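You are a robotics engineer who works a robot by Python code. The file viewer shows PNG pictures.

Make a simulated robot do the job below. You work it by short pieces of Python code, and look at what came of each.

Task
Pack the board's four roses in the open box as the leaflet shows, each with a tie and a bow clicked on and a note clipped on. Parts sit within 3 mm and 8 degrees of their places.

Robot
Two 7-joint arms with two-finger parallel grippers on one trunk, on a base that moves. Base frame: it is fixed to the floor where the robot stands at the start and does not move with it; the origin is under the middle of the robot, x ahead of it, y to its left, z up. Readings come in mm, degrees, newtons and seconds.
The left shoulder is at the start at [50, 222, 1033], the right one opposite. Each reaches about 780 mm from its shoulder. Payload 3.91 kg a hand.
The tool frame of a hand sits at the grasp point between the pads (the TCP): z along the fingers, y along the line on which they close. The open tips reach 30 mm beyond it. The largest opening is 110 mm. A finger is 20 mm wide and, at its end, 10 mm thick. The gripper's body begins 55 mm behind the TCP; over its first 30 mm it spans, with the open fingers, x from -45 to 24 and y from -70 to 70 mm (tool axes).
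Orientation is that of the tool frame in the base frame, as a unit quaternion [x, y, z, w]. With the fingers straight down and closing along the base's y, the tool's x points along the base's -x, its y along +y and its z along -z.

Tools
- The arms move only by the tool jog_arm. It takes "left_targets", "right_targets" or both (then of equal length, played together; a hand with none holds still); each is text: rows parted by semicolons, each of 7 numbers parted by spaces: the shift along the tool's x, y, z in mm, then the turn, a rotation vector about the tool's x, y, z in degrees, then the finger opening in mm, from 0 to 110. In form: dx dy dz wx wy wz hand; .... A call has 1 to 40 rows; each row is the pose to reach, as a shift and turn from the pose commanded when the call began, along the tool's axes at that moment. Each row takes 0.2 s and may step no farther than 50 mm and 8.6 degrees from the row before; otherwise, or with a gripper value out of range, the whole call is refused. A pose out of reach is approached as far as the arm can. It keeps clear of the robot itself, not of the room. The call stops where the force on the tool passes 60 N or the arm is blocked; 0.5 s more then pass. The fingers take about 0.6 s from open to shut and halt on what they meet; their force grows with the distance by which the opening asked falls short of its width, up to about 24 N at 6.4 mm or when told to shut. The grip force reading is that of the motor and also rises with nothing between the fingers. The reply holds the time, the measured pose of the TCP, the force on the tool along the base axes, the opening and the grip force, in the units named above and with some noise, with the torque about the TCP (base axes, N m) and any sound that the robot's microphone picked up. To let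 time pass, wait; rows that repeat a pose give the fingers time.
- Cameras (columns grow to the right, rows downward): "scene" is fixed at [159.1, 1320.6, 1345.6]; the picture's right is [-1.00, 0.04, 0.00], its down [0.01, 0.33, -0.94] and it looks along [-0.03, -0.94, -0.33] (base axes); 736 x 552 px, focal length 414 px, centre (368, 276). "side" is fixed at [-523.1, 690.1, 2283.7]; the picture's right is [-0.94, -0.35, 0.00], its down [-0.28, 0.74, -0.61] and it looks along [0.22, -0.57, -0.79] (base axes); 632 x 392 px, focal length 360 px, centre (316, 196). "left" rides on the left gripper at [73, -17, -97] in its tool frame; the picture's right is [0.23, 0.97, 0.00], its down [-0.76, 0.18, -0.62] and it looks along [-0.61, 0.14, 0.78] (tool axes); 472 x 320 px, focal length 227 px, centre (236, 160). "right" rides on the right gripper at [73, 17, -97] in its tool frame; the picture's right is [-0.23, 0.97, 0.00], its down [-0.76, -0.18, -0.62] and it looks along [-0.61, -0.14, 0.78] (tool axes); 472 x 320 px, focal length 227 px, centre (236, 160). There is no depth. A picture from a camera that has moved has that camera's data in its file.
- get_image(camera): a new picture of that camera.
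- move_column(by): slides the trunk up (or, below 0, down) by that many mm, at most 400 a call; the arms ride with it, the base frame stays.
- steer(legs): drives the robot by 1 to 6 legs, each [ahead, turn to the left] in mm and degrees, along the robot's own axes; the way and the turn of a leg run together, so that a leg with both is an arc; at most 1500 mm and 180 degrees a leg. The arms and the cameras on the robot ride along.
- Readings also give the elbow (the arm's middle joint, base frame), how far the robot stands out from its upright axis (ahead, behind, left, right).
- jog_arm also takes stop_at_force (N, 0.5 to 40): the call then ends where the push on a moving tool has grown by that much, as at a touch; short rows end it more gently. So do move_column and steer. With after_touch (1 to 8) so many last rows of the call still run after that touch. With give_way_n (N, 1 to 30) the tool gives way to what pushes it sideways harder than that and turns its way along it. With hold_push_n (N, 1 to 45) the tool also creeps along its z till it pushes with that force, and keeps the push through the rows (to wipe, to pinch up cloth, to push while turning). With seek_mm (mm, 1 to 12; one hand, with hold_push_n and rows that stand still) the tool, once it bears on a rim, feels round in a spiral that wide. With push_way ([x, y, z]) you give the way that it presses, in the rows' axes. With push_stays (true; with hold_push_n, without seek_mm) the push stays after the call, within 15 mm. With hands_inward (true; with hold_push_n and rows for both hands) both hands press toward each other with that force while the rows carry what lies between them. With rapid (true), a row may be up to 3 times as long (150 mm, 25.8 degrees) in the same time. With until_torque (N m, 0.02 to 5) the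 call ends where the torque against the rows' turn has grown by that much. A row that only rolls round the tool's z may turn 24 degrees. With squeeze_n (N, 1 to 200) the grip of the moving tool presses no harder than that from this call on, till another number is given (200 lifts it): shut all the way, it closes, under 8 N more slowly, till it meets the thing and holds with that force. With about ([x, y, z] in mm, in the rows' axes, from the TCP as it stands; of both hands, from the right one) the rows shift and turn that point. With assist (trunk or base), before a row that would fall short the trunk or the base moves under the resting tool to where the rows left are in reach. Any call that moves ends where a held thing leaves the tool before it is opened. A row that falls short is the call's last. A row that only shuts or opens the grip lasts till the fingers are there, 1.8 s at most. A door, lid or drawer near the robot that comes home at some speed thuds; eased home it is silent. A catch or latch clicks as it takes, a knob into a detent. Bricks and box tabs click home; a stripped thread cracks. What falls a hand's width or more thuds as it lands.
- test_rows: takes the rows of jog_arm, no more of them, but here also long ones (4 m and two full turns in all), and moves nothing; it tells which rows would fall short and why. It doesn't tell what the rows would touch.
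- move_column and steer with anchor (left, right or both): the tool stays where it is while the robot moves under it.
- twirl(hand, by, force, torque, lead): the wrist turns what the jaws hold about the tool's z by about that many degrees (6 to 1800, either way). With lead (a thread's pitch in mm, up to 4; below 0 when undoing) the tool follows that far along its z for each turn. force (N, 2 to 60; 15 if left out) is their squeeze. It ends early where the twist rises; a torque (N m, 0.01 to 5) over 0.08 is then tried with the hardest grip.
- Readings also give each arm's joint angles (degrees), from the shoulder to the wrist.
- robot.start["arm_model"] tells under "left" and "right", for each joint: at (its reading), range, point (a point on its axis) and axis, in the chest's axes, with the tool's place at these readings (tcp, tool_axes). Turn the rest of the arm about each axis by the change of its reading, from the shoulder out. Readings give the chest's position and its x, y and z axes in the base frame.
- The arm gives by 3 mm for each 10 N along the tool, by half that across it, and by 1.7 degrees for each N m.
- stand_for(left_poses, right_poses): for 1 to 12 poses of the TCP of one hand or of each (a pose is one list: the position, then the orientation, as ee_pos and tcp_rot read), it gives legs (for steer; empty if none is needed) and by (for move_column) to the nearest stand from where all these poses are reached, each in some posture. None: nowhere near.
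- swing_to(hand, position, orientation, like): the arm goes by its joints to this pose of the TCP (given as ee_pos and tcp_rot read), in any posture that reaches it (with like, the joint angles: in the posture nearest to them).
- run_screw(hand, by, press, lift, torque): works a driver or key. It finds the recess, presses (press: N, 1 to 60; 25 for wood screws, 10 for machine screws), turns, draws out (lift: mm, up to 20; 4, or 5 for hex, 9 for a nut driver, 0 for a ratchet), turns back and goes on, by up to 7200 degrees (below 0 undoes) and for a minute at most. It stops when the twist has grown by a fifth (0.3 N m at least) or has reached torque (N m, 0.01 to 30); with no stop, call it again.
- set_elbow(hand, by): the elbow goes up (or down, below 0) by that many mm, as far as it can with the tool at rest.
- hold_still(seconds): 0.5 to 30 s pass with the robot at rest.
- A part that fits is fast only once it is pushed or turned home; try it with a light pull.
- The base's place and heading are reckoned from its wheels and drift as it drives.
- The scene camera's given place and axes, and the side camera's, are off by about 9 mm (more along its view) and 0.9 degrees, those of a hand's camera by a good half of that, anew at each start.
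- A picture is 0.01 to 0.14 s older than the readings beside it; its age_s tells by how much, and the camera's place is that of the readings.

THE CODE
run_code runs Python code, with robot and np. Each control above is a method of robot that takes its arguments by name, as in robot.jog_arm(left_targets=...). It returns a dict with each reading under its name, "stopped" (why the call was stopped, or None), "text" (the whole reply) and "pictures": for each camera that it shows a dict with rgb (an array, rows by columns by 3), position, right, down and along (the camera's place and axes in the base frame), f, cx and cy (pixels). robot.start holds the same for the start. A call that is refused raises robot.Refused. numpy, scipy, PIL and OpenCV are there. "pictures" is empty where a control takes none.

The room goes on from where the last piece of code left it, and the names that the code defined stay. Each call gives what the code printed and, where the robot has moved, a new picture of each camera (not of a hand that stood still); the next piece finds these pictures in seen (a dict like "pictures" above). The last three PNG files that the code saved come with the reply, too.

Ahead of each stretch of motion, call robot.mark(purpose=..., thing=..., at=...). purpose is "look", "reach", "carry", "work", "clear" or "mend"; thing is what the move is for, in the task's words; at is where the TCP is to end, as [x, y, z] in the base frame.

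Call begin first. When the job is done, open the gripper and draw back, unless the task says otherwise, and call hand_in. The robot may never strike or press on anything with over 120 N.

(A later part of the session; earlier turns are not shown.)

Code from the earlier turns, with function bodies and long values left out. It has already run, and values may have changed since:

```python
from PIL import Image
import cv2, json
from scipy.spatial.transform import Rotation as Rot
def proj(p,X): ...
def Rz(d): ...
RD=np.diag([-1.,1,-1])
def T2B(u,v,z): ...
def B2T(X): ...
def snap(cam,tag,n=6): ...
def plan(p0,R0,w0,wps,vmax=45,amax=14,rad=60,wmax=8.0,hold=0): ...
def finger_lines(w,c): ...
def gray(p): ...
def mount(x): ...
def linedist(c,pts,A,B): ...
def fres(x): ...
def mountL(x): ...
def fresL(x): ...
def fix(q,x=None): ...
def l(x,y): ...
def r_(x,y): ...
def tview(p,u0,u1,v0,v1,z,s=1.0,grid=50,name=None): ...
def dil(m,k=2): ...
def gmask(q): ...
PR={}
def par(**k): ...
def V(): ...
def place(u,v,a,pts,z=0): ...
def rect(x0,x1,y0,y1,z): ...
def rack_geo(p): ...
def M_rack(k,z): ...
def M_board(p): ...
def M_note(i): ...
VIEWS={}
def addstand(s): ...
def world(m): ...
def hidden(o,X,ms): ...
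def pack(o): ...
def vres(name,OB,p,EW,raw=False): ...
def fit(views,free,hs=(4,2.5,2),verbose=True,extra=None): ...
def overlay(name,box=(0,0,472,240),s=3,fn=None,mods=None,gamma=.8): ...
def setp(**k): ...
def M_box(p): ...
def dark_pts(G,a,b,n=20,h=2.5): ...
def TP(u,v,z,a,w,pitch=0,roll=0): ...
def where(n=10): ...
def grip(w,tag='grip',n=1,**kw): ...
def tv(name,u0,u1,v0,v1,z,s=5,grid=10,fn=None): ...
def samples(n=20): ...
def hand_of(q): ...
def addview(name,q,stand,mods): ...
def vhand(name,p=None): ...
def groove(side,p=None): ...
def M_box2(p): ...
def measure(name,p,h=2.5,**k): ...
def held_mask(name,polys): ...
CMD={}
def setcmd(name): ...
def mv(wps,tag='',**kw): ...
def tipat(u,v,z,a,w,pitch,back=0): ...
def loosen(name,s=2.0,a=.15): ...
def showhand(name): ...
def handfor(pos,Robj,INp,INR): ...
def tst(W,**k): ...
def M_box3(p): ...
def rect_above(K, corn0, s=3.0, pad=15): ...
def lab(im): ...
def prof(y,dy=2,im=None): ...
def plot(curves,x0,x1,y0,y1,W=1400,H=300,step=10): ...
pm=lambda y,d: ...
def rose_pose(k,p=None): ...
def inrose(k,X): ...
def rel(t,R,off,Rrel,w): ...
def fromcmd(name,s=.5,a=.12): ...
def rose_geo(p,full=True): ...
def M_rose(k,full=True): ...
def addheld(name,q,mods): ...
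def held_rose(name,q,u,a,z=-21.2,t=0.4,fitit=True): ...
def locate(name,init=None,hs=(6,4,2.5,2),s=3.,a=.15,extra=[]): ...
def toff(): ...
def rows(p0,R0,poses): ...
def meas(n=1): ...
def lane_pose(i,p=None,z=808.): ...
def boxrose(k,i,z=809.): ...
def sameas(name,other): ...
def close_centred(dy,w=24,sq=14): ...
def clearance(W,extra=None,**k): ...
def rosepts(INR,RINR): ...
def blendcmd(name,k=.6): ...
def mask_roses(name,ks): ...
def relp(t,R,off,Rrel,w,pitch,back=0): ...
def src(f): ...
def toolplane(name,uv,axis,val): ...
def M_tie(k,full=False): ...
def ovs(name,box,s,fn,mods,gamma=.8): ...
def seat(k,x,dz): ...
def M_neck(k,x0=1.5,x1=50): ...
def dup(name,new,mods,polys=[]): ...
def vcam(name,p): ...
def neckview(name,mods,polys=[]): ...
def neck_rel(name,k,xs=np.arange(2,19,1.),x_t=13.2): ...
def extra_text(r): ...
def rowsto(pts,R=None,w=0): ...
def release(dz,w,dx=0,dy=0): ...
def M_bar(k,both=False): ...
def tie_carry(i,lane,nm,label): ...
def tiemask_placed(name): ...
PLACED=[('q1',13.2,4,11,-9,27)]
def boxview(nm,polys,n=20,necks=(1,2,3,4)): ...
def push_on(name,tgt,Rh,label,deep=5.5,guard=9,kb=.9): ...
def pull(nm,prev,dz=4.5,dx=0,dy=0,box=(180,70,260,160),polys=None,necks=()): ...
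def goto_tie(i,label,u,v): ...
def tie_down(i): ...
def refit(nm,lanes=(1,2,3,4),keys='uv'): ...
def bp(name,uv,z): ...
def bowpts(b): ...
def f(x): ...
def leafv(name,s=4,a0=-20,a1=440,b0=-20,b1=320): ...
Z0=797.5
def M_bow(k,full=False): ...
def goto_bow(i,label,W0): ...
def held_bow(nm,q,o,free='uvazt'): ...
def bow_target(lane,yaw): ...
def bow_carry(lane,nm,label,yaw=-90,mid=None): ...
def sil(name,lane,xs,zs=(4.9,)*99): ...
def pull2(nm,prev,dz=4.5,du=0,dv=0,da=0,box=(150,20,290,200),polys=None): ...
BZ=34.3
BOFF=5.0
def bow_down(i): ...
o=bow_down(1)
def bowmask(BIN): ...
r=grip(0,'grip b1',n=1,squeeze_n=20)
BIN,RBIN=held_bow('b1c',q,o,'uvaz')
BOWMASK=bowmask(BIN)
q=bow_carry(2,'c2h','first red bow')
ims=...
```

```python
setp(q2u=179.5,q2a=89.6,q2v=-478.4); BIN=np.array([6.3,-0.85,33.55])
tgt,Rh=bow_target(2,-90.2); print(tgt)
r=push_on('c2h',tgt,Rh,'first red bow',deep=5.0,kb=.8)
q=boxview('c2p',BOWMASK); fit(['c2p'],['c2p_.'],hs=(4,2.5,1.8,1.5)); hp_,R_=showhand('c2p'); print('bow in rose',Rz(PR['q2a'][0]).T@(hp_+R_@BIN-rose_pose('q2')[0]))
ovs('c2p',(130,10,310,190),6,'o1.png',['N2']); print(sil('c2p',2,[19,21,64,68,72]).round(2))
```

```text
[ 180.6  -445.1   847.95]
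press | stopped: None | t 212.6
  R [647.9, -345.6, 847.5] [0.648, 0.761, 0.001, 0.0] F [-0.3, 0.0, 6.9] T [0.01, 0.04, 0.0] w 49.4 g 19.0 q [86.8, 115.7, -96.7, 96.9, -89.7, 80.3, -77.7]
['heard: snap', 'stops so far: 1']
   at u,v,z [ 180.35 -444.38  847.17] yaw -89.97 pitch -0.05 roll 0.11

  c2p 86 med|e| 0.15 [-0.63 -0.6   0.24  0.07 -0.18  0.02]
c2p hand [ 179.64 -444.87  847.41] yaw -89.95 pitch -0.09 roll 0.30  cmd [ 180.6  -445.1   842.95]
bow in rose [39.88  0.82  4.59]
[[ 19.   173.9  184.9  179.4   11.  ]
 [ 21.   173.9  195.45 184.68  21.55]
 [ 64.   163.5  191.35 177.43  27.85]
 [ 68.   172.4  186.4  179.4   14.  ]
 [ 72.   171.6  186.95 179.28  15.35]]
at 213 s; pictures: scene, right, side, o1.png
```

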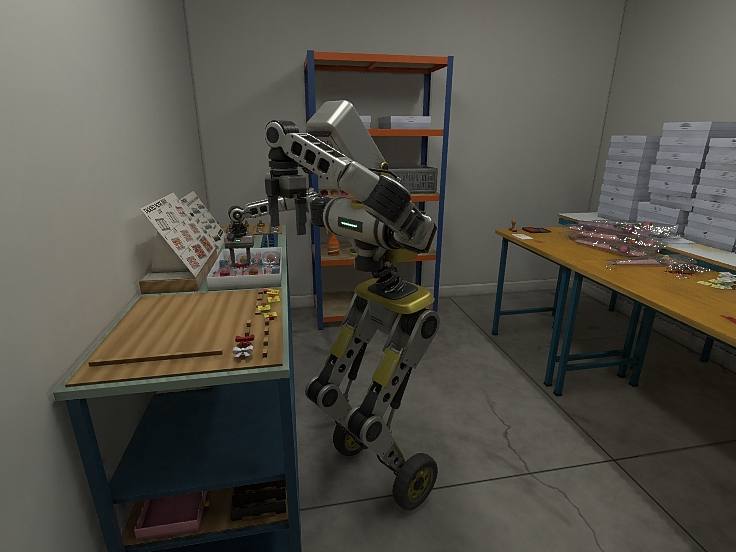

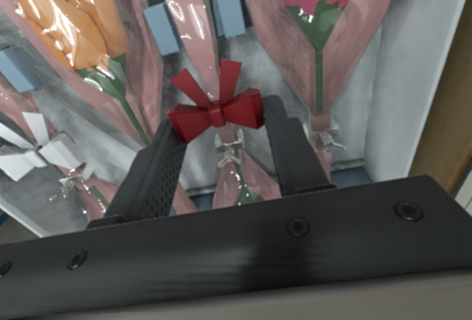

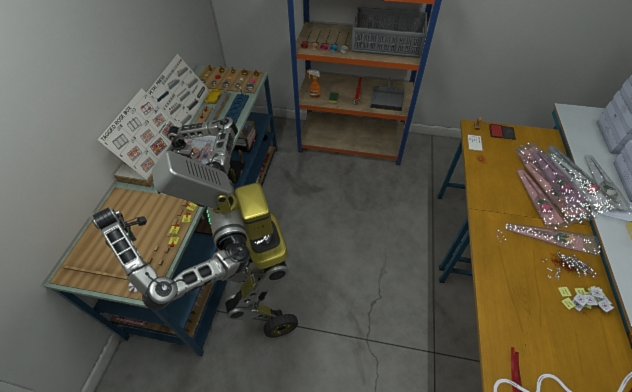

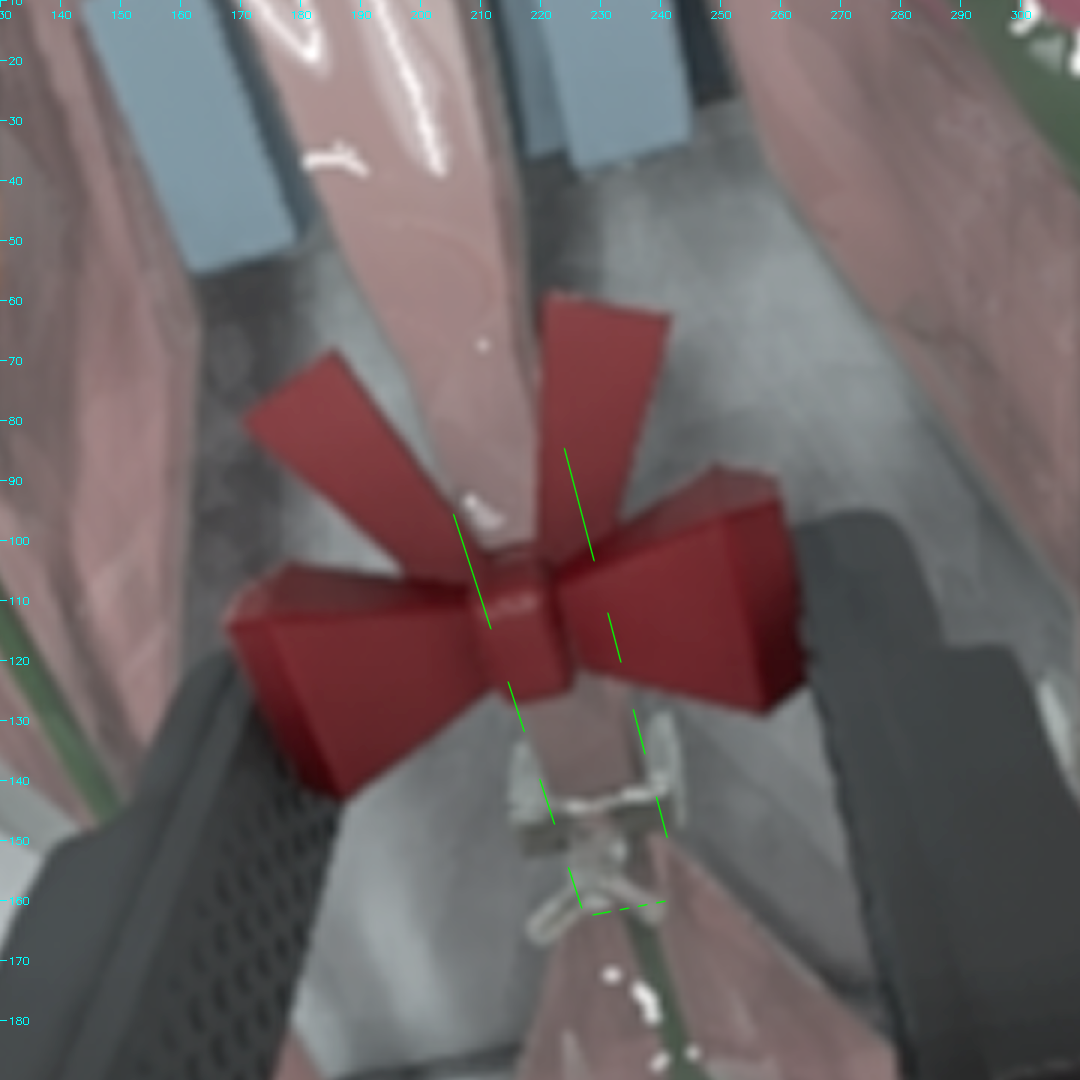

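```python
pull2('c2u','c2p',dz=8.6,du=1.1,dv=-.3,da=0,box=(150,10,290,190)); print(sil('c2u',2,[19,20,68,72]).round(2))
```

```text
pull | stopped: None | t 213.5
  R [649.9, -346.9, 853.2] [0.648, 0.762, 0.001, -0.001] F [-0.4, 0.3, 1.2] T [0.03, 0.0, -0.02] w 49.4 g 19.3 q [86.6, 115.7, -95.4, 96.7, -89.4, 81.4, -77.9]
['stops so far: 1']

  c2u 92 med|e| 0.17 [-0.9  -0.21  0.05  0.05 -0.15  0.03]
c2u hand [ 181.21 -445.07  853.18] yaw -89.91 pitch -0.18 roll 0.17  cmd [ 181.7  -445.4   851.55]
[[ 19.   174.15 195.45 184.8   21.3 ]
 [ 20.   189.55 195.45 192.5    5.9 ]
 [ 68.   172.15 187.4  179.78  15.25]
 [ 72.   171.5  188.   179.75  16.5 ]]
at 214 s; pictures: scene, right, side, o1.png
```

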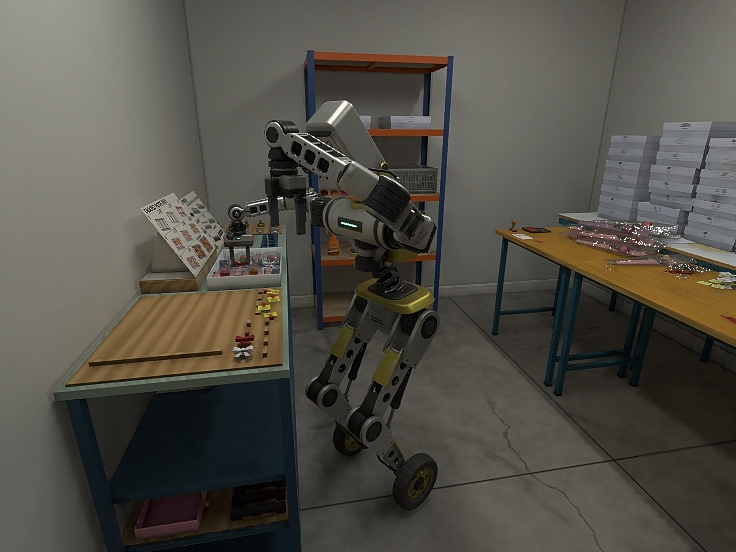

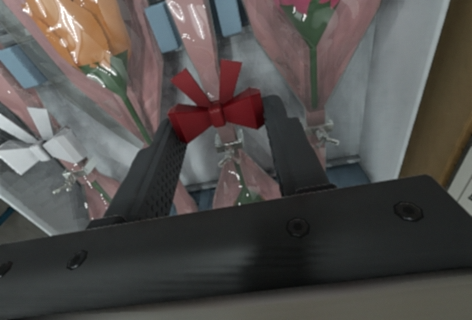

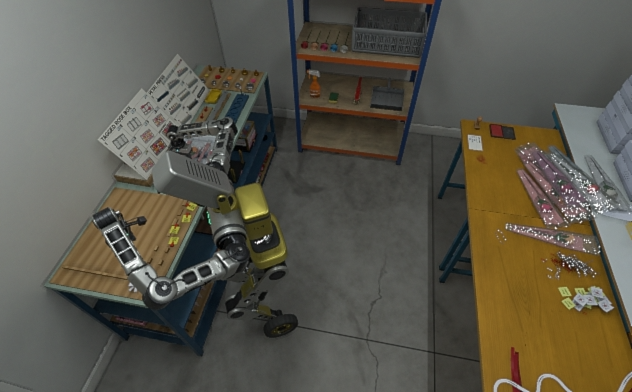

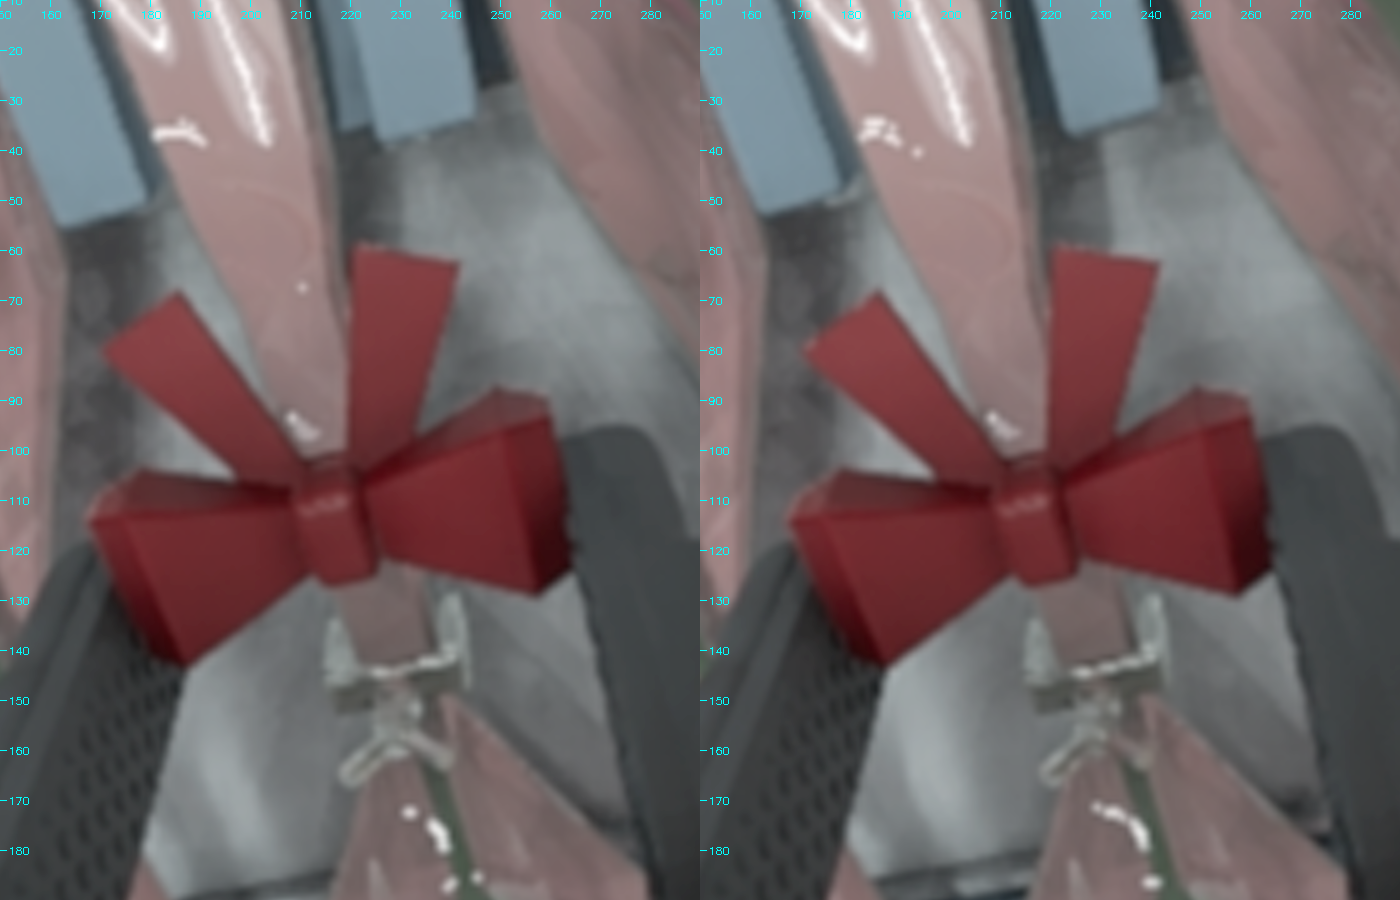

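```python
robot.mark(purpose='clear',thing='first red bow',at=[float(x) for x in CMD['p']+[0,0,60]])
release(4.2,54.8,dx=-.3,dy=0); PLACED.append(('q2',48,21,27,-9,21)); setp(q2u=180.7,q2a=90,q2v=-478.6)
q=boxview('c2o',[],12); fit(['c2o'],['c2o_.'],hs=(4,2.5,1.8,1.5)); showhand('c2o'); print(sil('c2o',2,[68,72]).round(2))
ims=[tv(n,95,275,-475,-385,812,s=4,grid=10) for n in('c2h','c2p','c2o')]; Image.fromarray(np.hstack(ims)).save('o2.png')
blendcmd('c2o',.9); here=B2T(CMD['p'])
goto_bow(2,'second red bow',[TP(here[0],here[1],897,-90,55),TP(150,-170,905,-90,60)])
```

```text
release | stopped: None | t 214.4
  R [648.6, -346.2, 848.3] [0.648, 0.761, 0.001, -0.001] F [-0.3, -0.4, -0.3] T [0.0, 0.0, 0.01] w 55.0 g 0.1 q [86.5, 115.6, -96.1, 96.5, -89.4, 80.5, -78.0]
['right_mean force: [0.06, 0.23, -0.08]', 'stops so far: 1']

  c2o 96 med|e| 0.19 [-0.83 -0.61  0.36  0.12 -0.17  0.03]
c2o hand [ 181.09 -445.82  848.8 ] yaw -89.94 pitch -0.29 roll 0.19  cmd [ 181.7  -445.7   847.35]
[[ 68.   173.75 187.8  180.78  14.05]
 [ 72.   172.95 188.35 180.65  15.4 ]]
20 every row is in reach
to bow | stopped: None | t 219.0
  R [472.4, 286.1, 851.4] [0.643, 0.766, -0.002, -0.001] F [-0.2, 0.6, 0.3] T [0.0, 0.02, 0.02] w 61.2 g 0.0 q [84.9, 13.0, -90.2, 79.0, -94.4, 87.9, 6.6]
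   ["right joints allow a turn about the tool's z of: [160.0, -170.0]", 'stops so far: 1']
   at u,v,z [108.47 207.25 851.38] yaw -89.18 pitch 0.09 roll -0.19

  b2h 124 med|e| 0.20 [ 1.09  1.2   0.29  0.01 -0.02 -0.08]
b2h hand [109.73 208.26 851.66] yaw -89.26 pitch 0.09 roll -0.16  cmd [106.76 205.54 853.8 ]
at 219 s; pictures: scene, right, side, o2.png, o1.png
```

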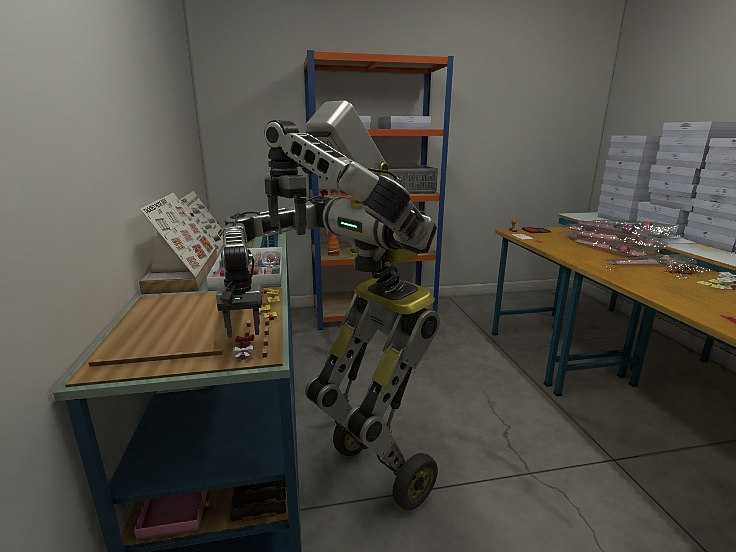

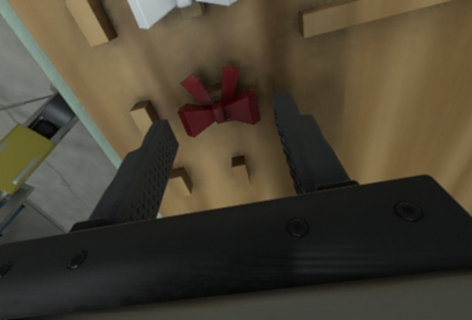

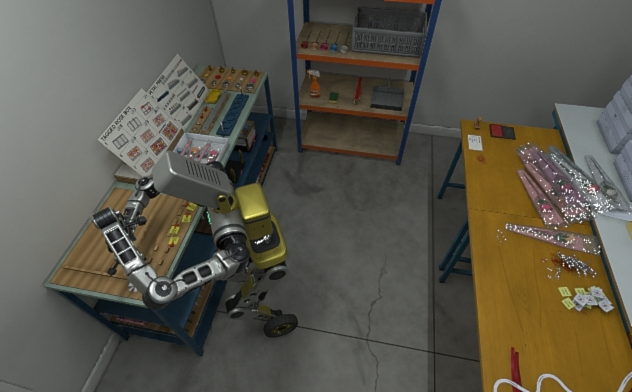

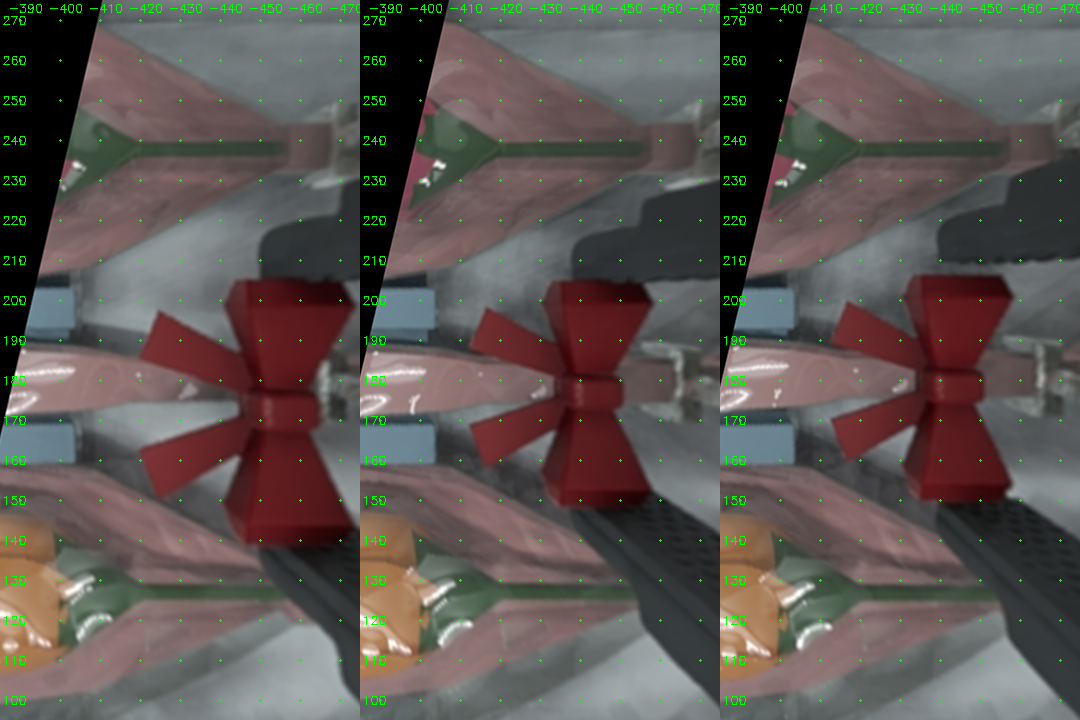

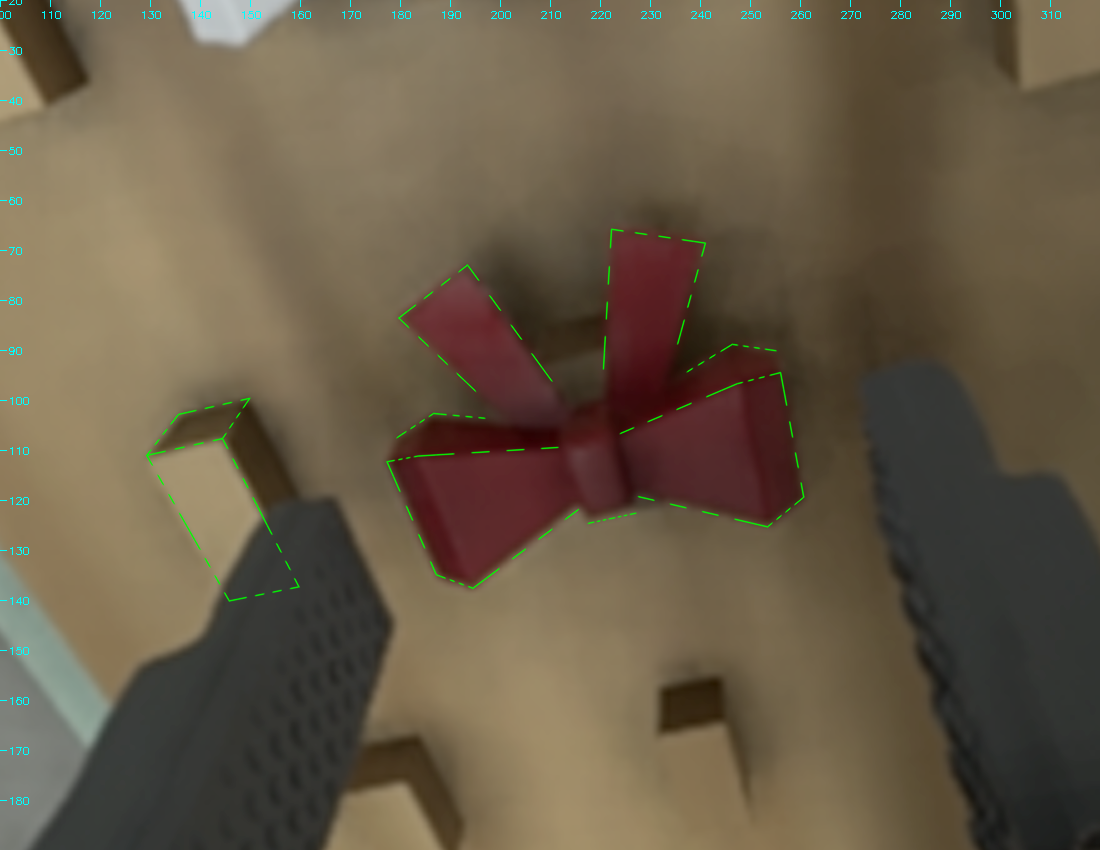

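```python
BOFF=4.6
robot.mark(purpose='reach',thing='second red bow',at=[float(x) for x in T2B(106.8,201,Z0+BZ)])
o=bow_down(2)
BIN=o.copy(); BIN[1]=-.8; setp(q3u=124.9,q3v=-456.5,q3a=-90.6)
tgt,Rh=bow_target(3,-270); here=B2T(CMD['p'])
W=[TP(here[0],here[1],880,-89,0),TP(150,-10,910,-150,0),TP(150,-250,910,-215,0),TP(tgt[0],tgt[1],910,-270,0),TP(tgt[0],tgt[1],tgt[2]+23,-270,0),TP(tgt[0],tgt[1],tgt[2]-5,-270,0)]
print(clearance(W)); tst(W,rad=35)
```

```text
down | stopped: None | t 219.8
  R [471.7, 278.2, 830.8] [0.643, 0.766, -0.002, -0.001] F [0.4, -0.4, 0.0] T [-0.02, -0.01, -0.01] w 59.0 g 0.2 q [83.0, 14.2, -91.4, 80.6, -95.9, 86.0, 7.1]
   ["right joints allow a turn about the tool's z of: [160.0, -180.0]", 'stops so far: 1']
   at u,v,z [106.97 200.6  831.28] yaw -89.23 pitch 0.08 roll -0.25
b2u=106.71(0.15) b2v=205.88(0.10) b2a=90.98(0.15)
  b2h 124 med|e| 0.21 [ 0.95  1.28 -0.02 -0.01  0.    0.  ]
  b2g 132 med|e| 0.25 [ 1.36  0.42 -0.19 -0.01  0.04  0.  ]
b2g hand [108.38 200.79 831.09] yaw -89.23 pitch 0.08 roll -0.28  cmd [107.02 200.94 831.8 ]
bow in hand [ 5.16 -1.44 33.59] [-179.8    -0.08   -0.28]
134.67006755939295
29 right hand would fall short: row 26, 27, 28, 29 (row 26: joint 7 at its end (1 is at the shoulder); short by 8.0 mm and 91.0 degrees; another posture of the arm reaches the last pose; with assist the robot looks for a place from w
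at 220 s; pictures: scene, right, side, o1.png
```

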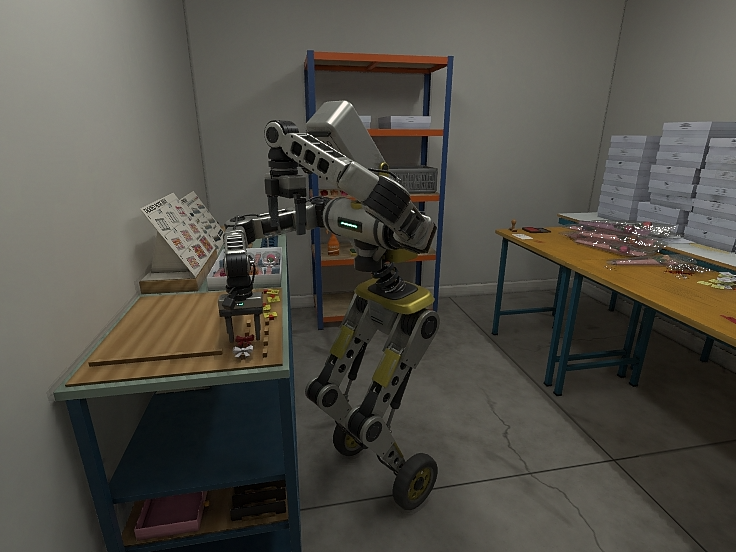

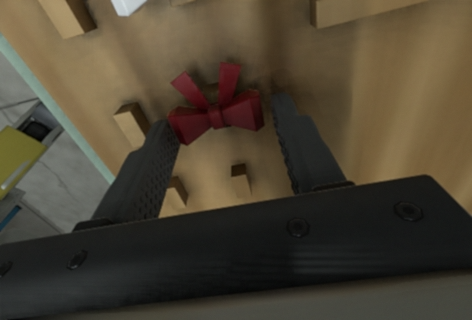

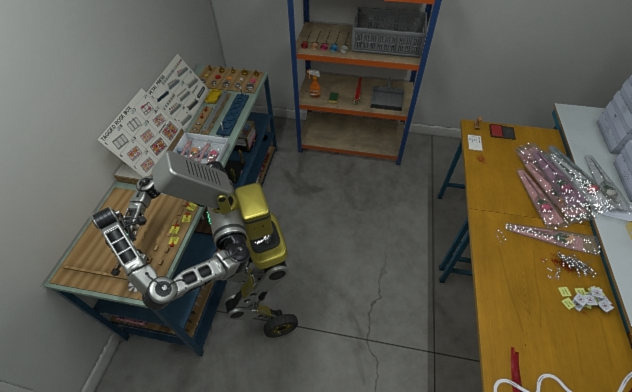

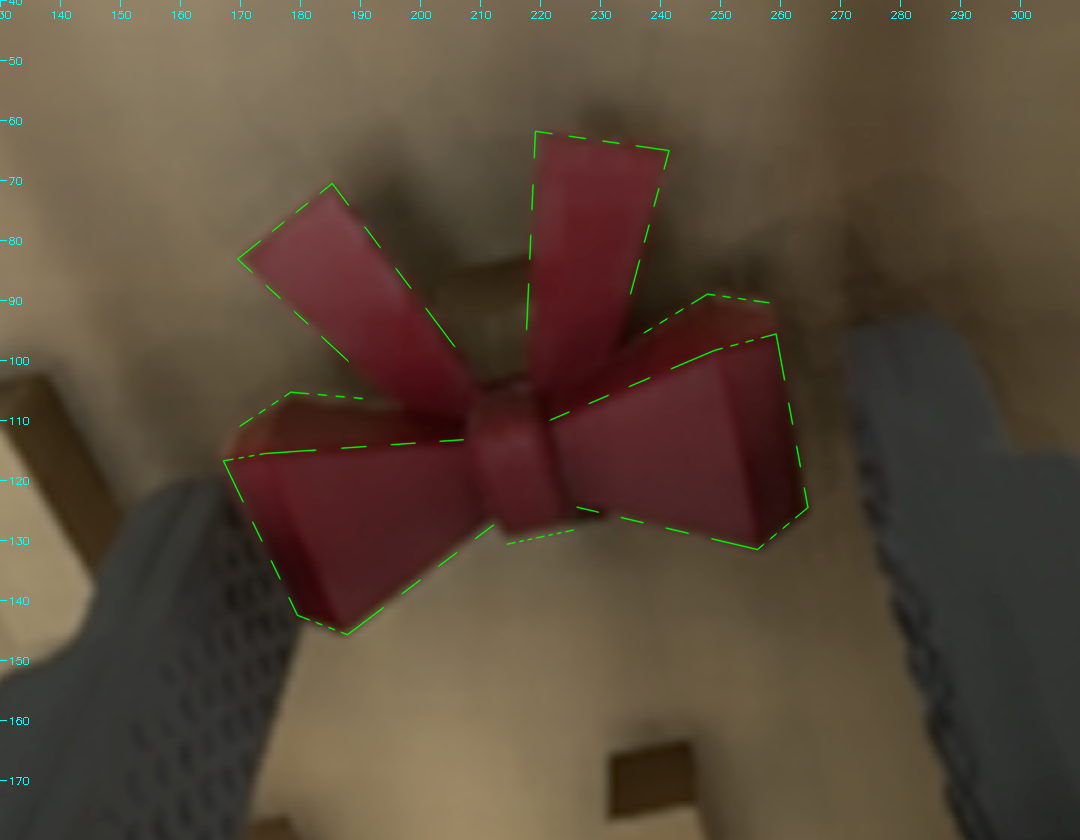

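```python
def rows(p0,R0,poses):
    t=toff(); q0_=p0-R0@t; out=[]; last=np.zeros(3)
    for p,R,w in poses:
        rv=np.degrees(Rot.from_matrix(R0.T@R).as_rotvec()); n=np.linalg.norm(rv)
        if n>90:
            alt=rv*(n-360)/n
            if np.linalg.norm(alt-last)<np.linalg.norm(rv-last): rv=alt
        last=rv; out.append('%.2f %.2f %.2f %.3f %.3f %.3f %.1f'%(*(R0.T@(p-R@t-q0_)),*rv,w))
    return '; '.join(out)
tst(W,rad=35)
ps=plan(CMD['p'],CMD['R'],0,W,rad=35); print(rows(CMD['p'],CMD['R'],ps).split(';')[-6:])
```

```text
29 every row is in reach
[' -622.11 17.46 -78.20 0.000 0.000 165.476 0.0', ' -656.06 13.61 -78.20 0.000 0.000 173.229 0.0', ' -685.85 10.25 -72.82 0.000 0.000 180.649 0.0', ' -688.58 9.92 -41.04 0.000 0.000 180.649 0.0', ' -688.58 9.92 -19.33 0.000 0.000 180.649 0.0', ' -688.58 9.92 -11.19 0.000 0.000 180.649 0.0']
at 220 s; pictures: scene, side
```

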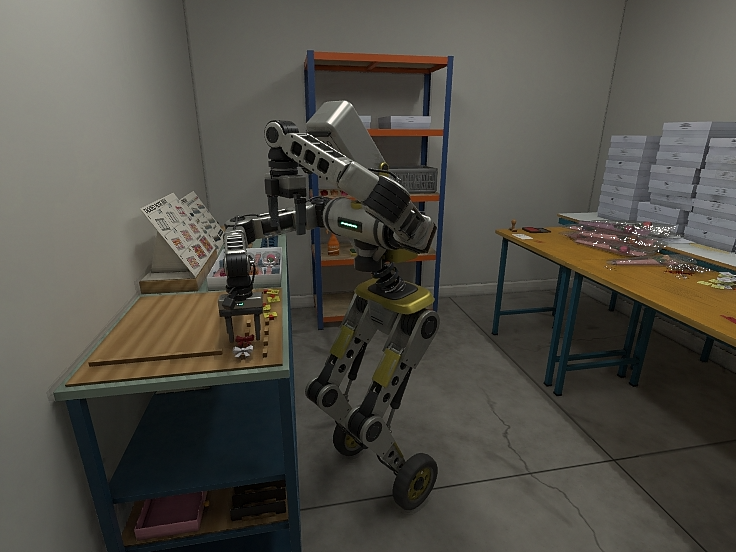

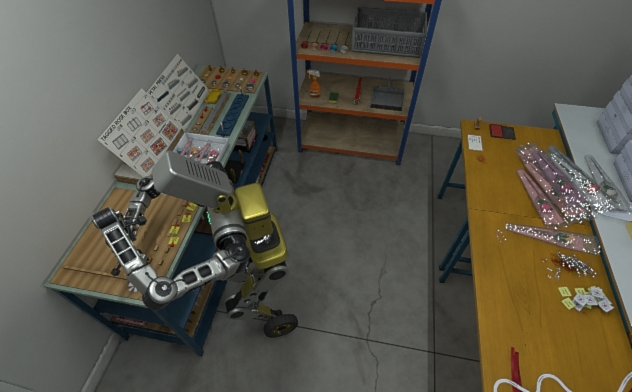

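```python
r=close_centred(-.7,w=57,sq=20); assert 46<r['right_width']<52
q=snap('right','b2c',12); BIN,RBIN=held_bow('b2c',q,o,'uvaz'); print(BIN); BOWMASK=bowmask(BIN)
q=bow_carry(3,'c3h','second red bow',yaw=-269.0,mid=[TP(150,-10,910,-150,0),TP(150,-250,910,-215,0)])
BIN2,RB2=held_bow('c3t',q,BIN,'uva'); ovs('c3t',(130,10,310,190),6,'o2.png',['H'])
print(sil('c3h',3,np.arange(60,78,3.)).round(2))
```

```text
grip | stopped: None | t 221.2
  R [471.5, 278.1, 830.8] [0.643, 0.766, -0.003, -0.002] F [0.3, 0.1, 0.7] T [0.01, 0.03, -0.02] w 49.2 g 18.8 q [83.0, 14.3, -91.3, 80.6, -95.9, 86.0, 7.1]
Hu=-5.10(0.14) Hv=-0.84(0.12) Ha=179.96(0.21) Hz=-33.45(0.32)
  b2c 66 med|e| 0.47 [0. 0. 0. 0. 0. 0.]
[ 5.1  -0.84 33.45]
clear 135.30322542344507
28 every row is in reach
carry | stopped: None | t 227.2
  R [597.4, -398.4, 870.9] [0.767, -0.641, -0.001, 0.004] F [0.1, -0.7, 0.0] T [0.02, -0.03, -0.03] w 49.2 g 18.9 q [90.2, 128.0, -93.9, 101.0, -91.0, 86.6, 93.3]
   ["right joints allow a turn about the tool's z of: [80.0, -260.0]", 'stops so far: 1']
   at u,v,z [ 121.5  -491.61  870.62] yaw 91.04 pitch -0.19 roll 0.30

  c3h 94 med|e| 0.23 [ 0.52  0.13  1.21 -0.07  0.13  0.15]
c3h hand [ 122.04 -491.57  871.82] yaw 91.19 pitch -0.23 roll 0.44  cmd [ 123.55 -491.01  870.85]
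Hu=-4.95(0.05) Hv=-0.73(0.09) Ha=180.27(0.19)
  c3t 66 med|e| 0.55 [0. 0. 0. 0. 0. 0.]
[[ 60.   119.25 130.65 124.95  11.4 ]
 [ 63.   118.85 131.15 125.    12.3 ]
 [ 66.   118.8  131.95 125.38  13.15]
 [ 69.   118.05 132.8  125.43  14.75]
 [ 72.   117.55 133.3  125.43  15.75]
 [ 75.   116.75 133.95 125.35  17.2 ]]
at 227 s; pictures: scene, right, side, o1.png, o2.png
```

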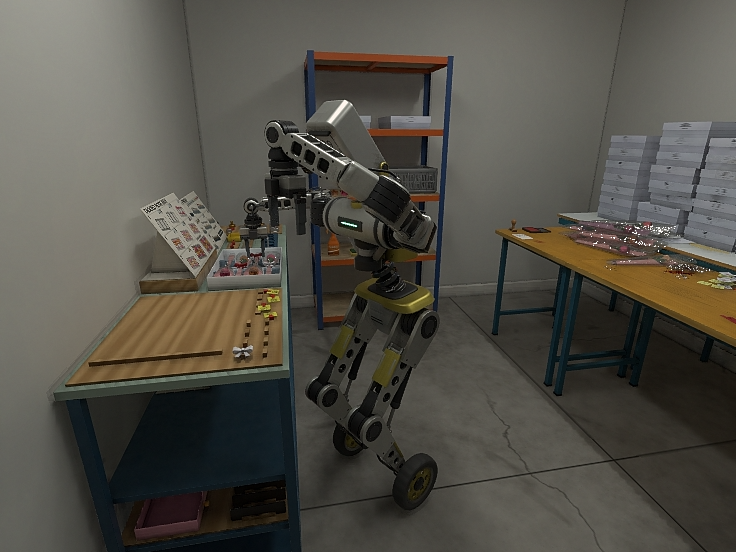

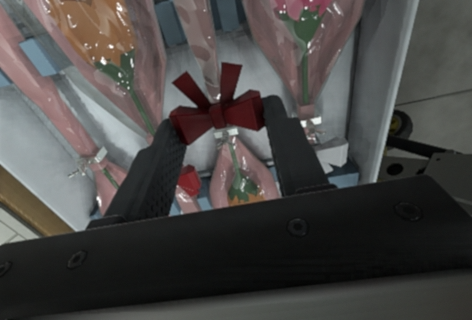

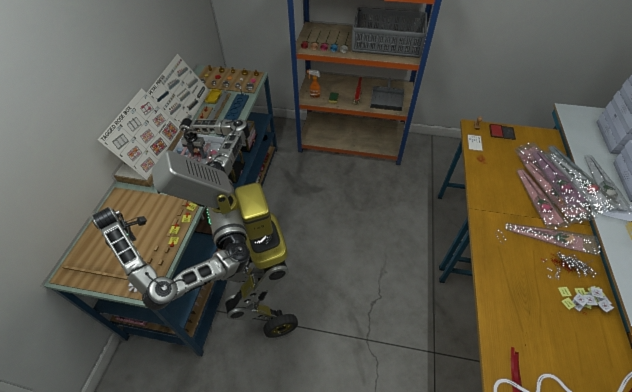

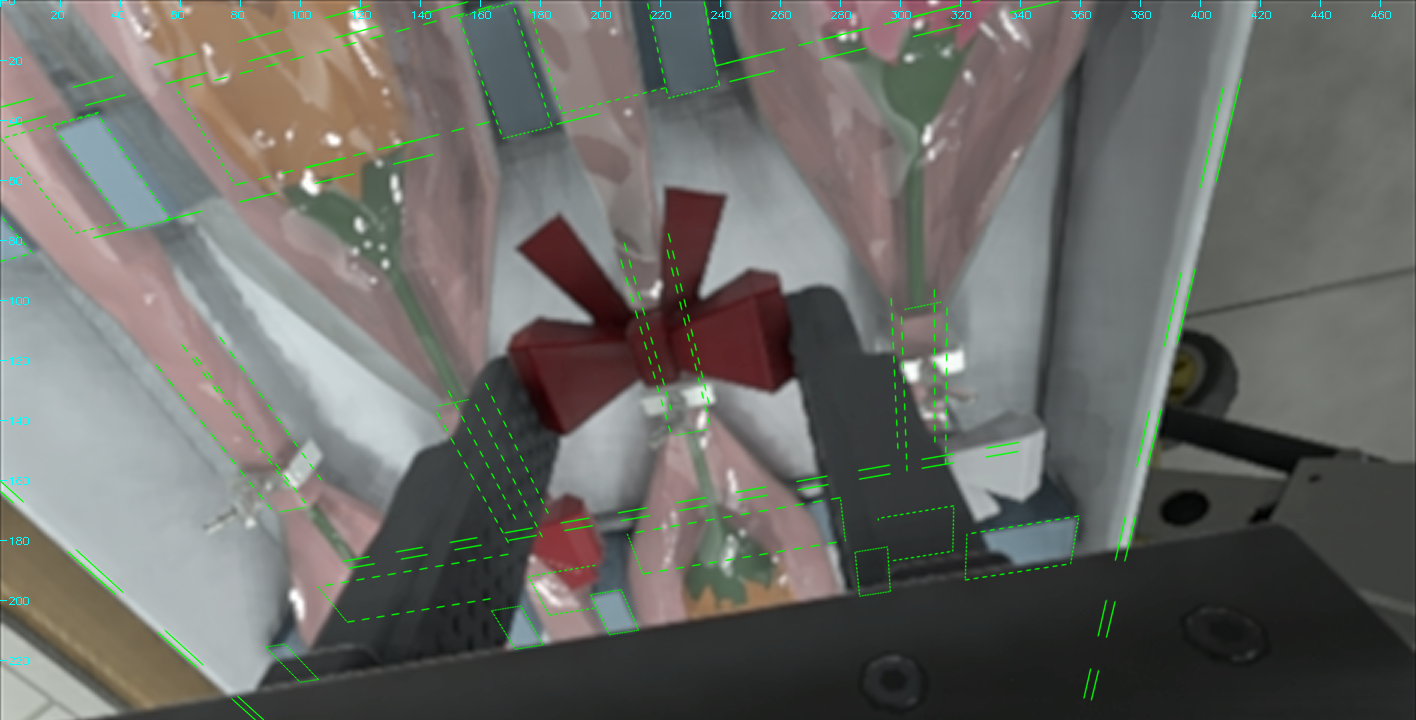

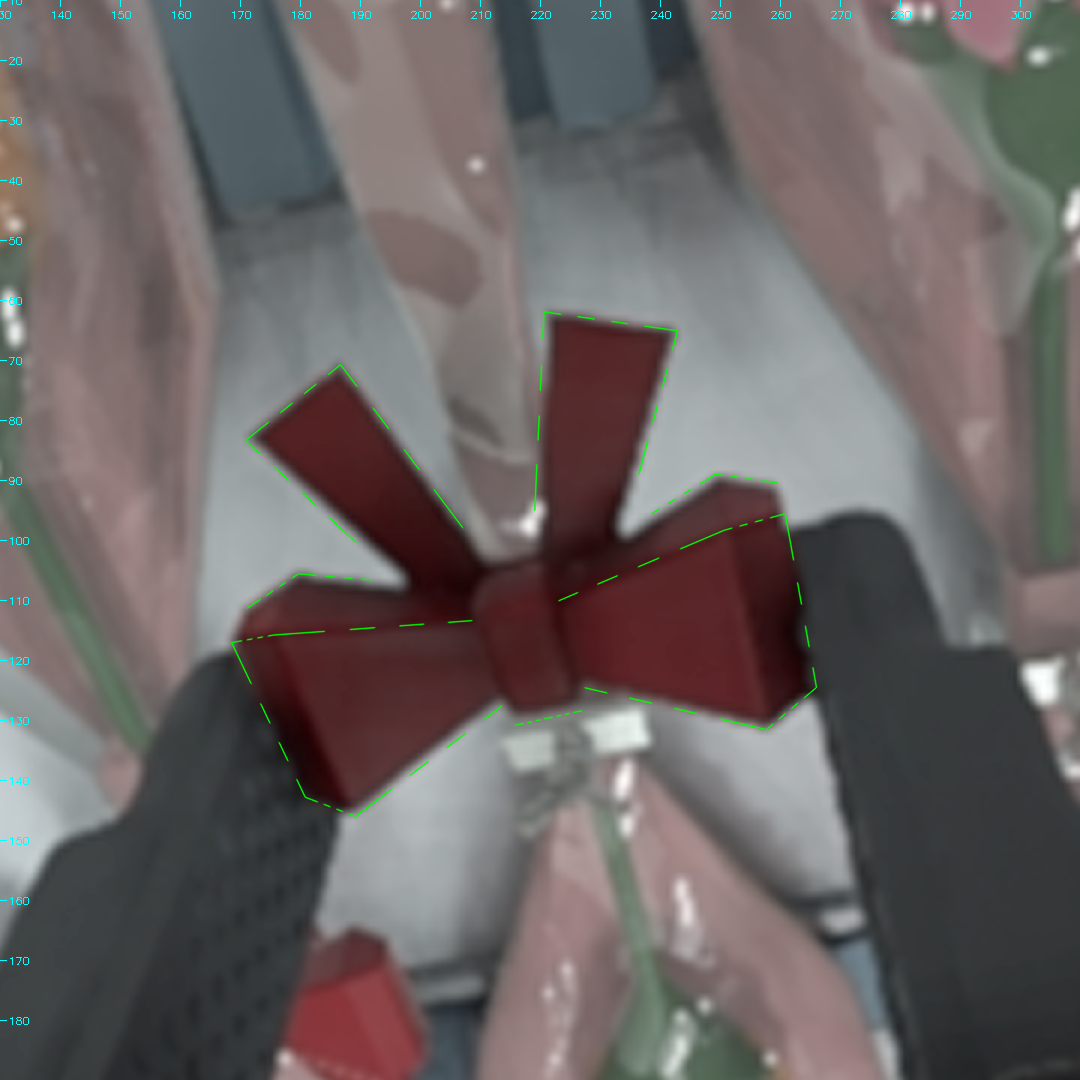

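```python
ims=[tv('c3h',u-14,u+14,-495,-445,817.3,s=12,grid=5) for u in(124,65,238)]+[tv('a3o',110,138,-495,-445,817.3,s=12,grid=5)]
Image.fromarray(np.vstack([np.hstack(ims[:2]),np.hstack(ims[2:4])])).save('o1.png')
tv('c3h',30,270,-560,-400,809,s=4,grid=10,fn='o2.png');
```

```text
at 227 s; pictures: o1.png, o2.png
```

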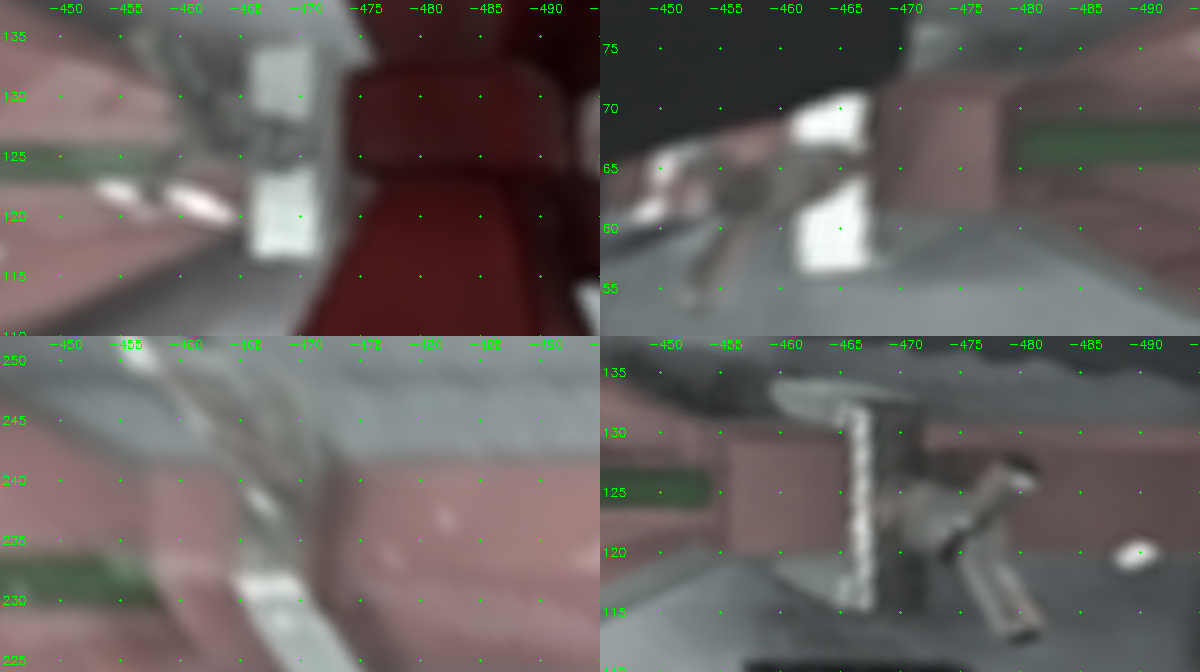

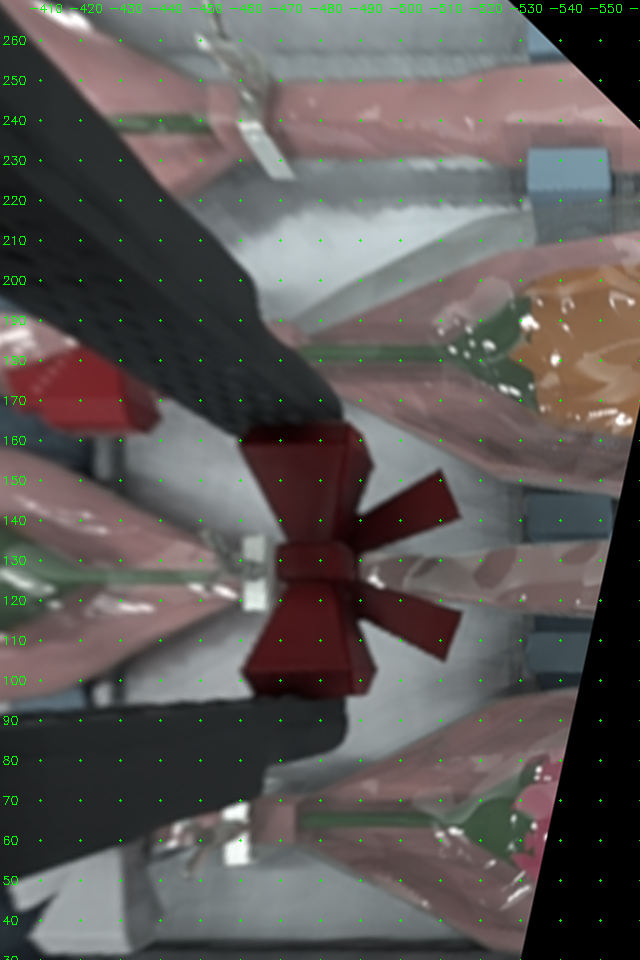

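```python
setp(q3u=125.25,q3a=-90.1,q3v=-456.2); BIN=np.array([5.0,-0.75,33.5])
tgt,Rh=bow_target(3,-270.2); print(tgt)
r=push_on('c3h',tgt,Rh,'second red bow',deep=5.0,kb=.8)
q=boxview('c3p',BOWMASK); fit(['c3p'],['c3p_.'],hs=(4,2.5,1.8,1.5)); hp_,R_=showhand('c3p'); print('bow in rose',Rz(PR['q3a'][0]).T@(hp_+R_@BIN-rose_pose('q3')[0]))
ovs('c3p',(130,10,310,190),6,'o1.png',['N3']); print(sil('c3p',3,[19,21,64,68,72]).round(2))
```

```text
[ 124.45 -490.8   847.9 ]
press | stopped: None | t 230.0
  R [599.8, -397.3, 846.2] [0.759, -0.651, 0.001, 0.002] F [-1.0, -0.8, 7.2] T [0.01, 0.01, 0.01] w 49.2 g 19.2 q [92.6, 127.1, -99.6, 99.9, -93.0, 83.0, 94.8]
['heard: snap', 'stops so far: 1']
   at u,v,z [ 124.51 -490.72  846.94] yaw 89.64 pitch -0.21 roll 0.10

  c3p 80 med|e| 0.26 [ 0.35 -0.16  0.79 -0.09  0.26  0.12]
c3p hand [ 124.82 -490.93  847.73] yaw 89.76 pitch -0.26 roll 0.37  cmd [ 124.45 -490.8   842.9 ]
bow in rose [39.88  0.15  5.11]
[[ 19.   119.2  130.6  124.9   11.4 ]
 [ 21.   109.25 130.65 119.95  21.4 ]
 [ 64.   113.9  140.3  127.1   26.4 ]
 [ 68.   117.75 131.6  124.68  13.85]
 [ 72.   117.1  132.4  124.75  15.3 ]]
at 230 s; pictures: scene, right, side, o1.png
```

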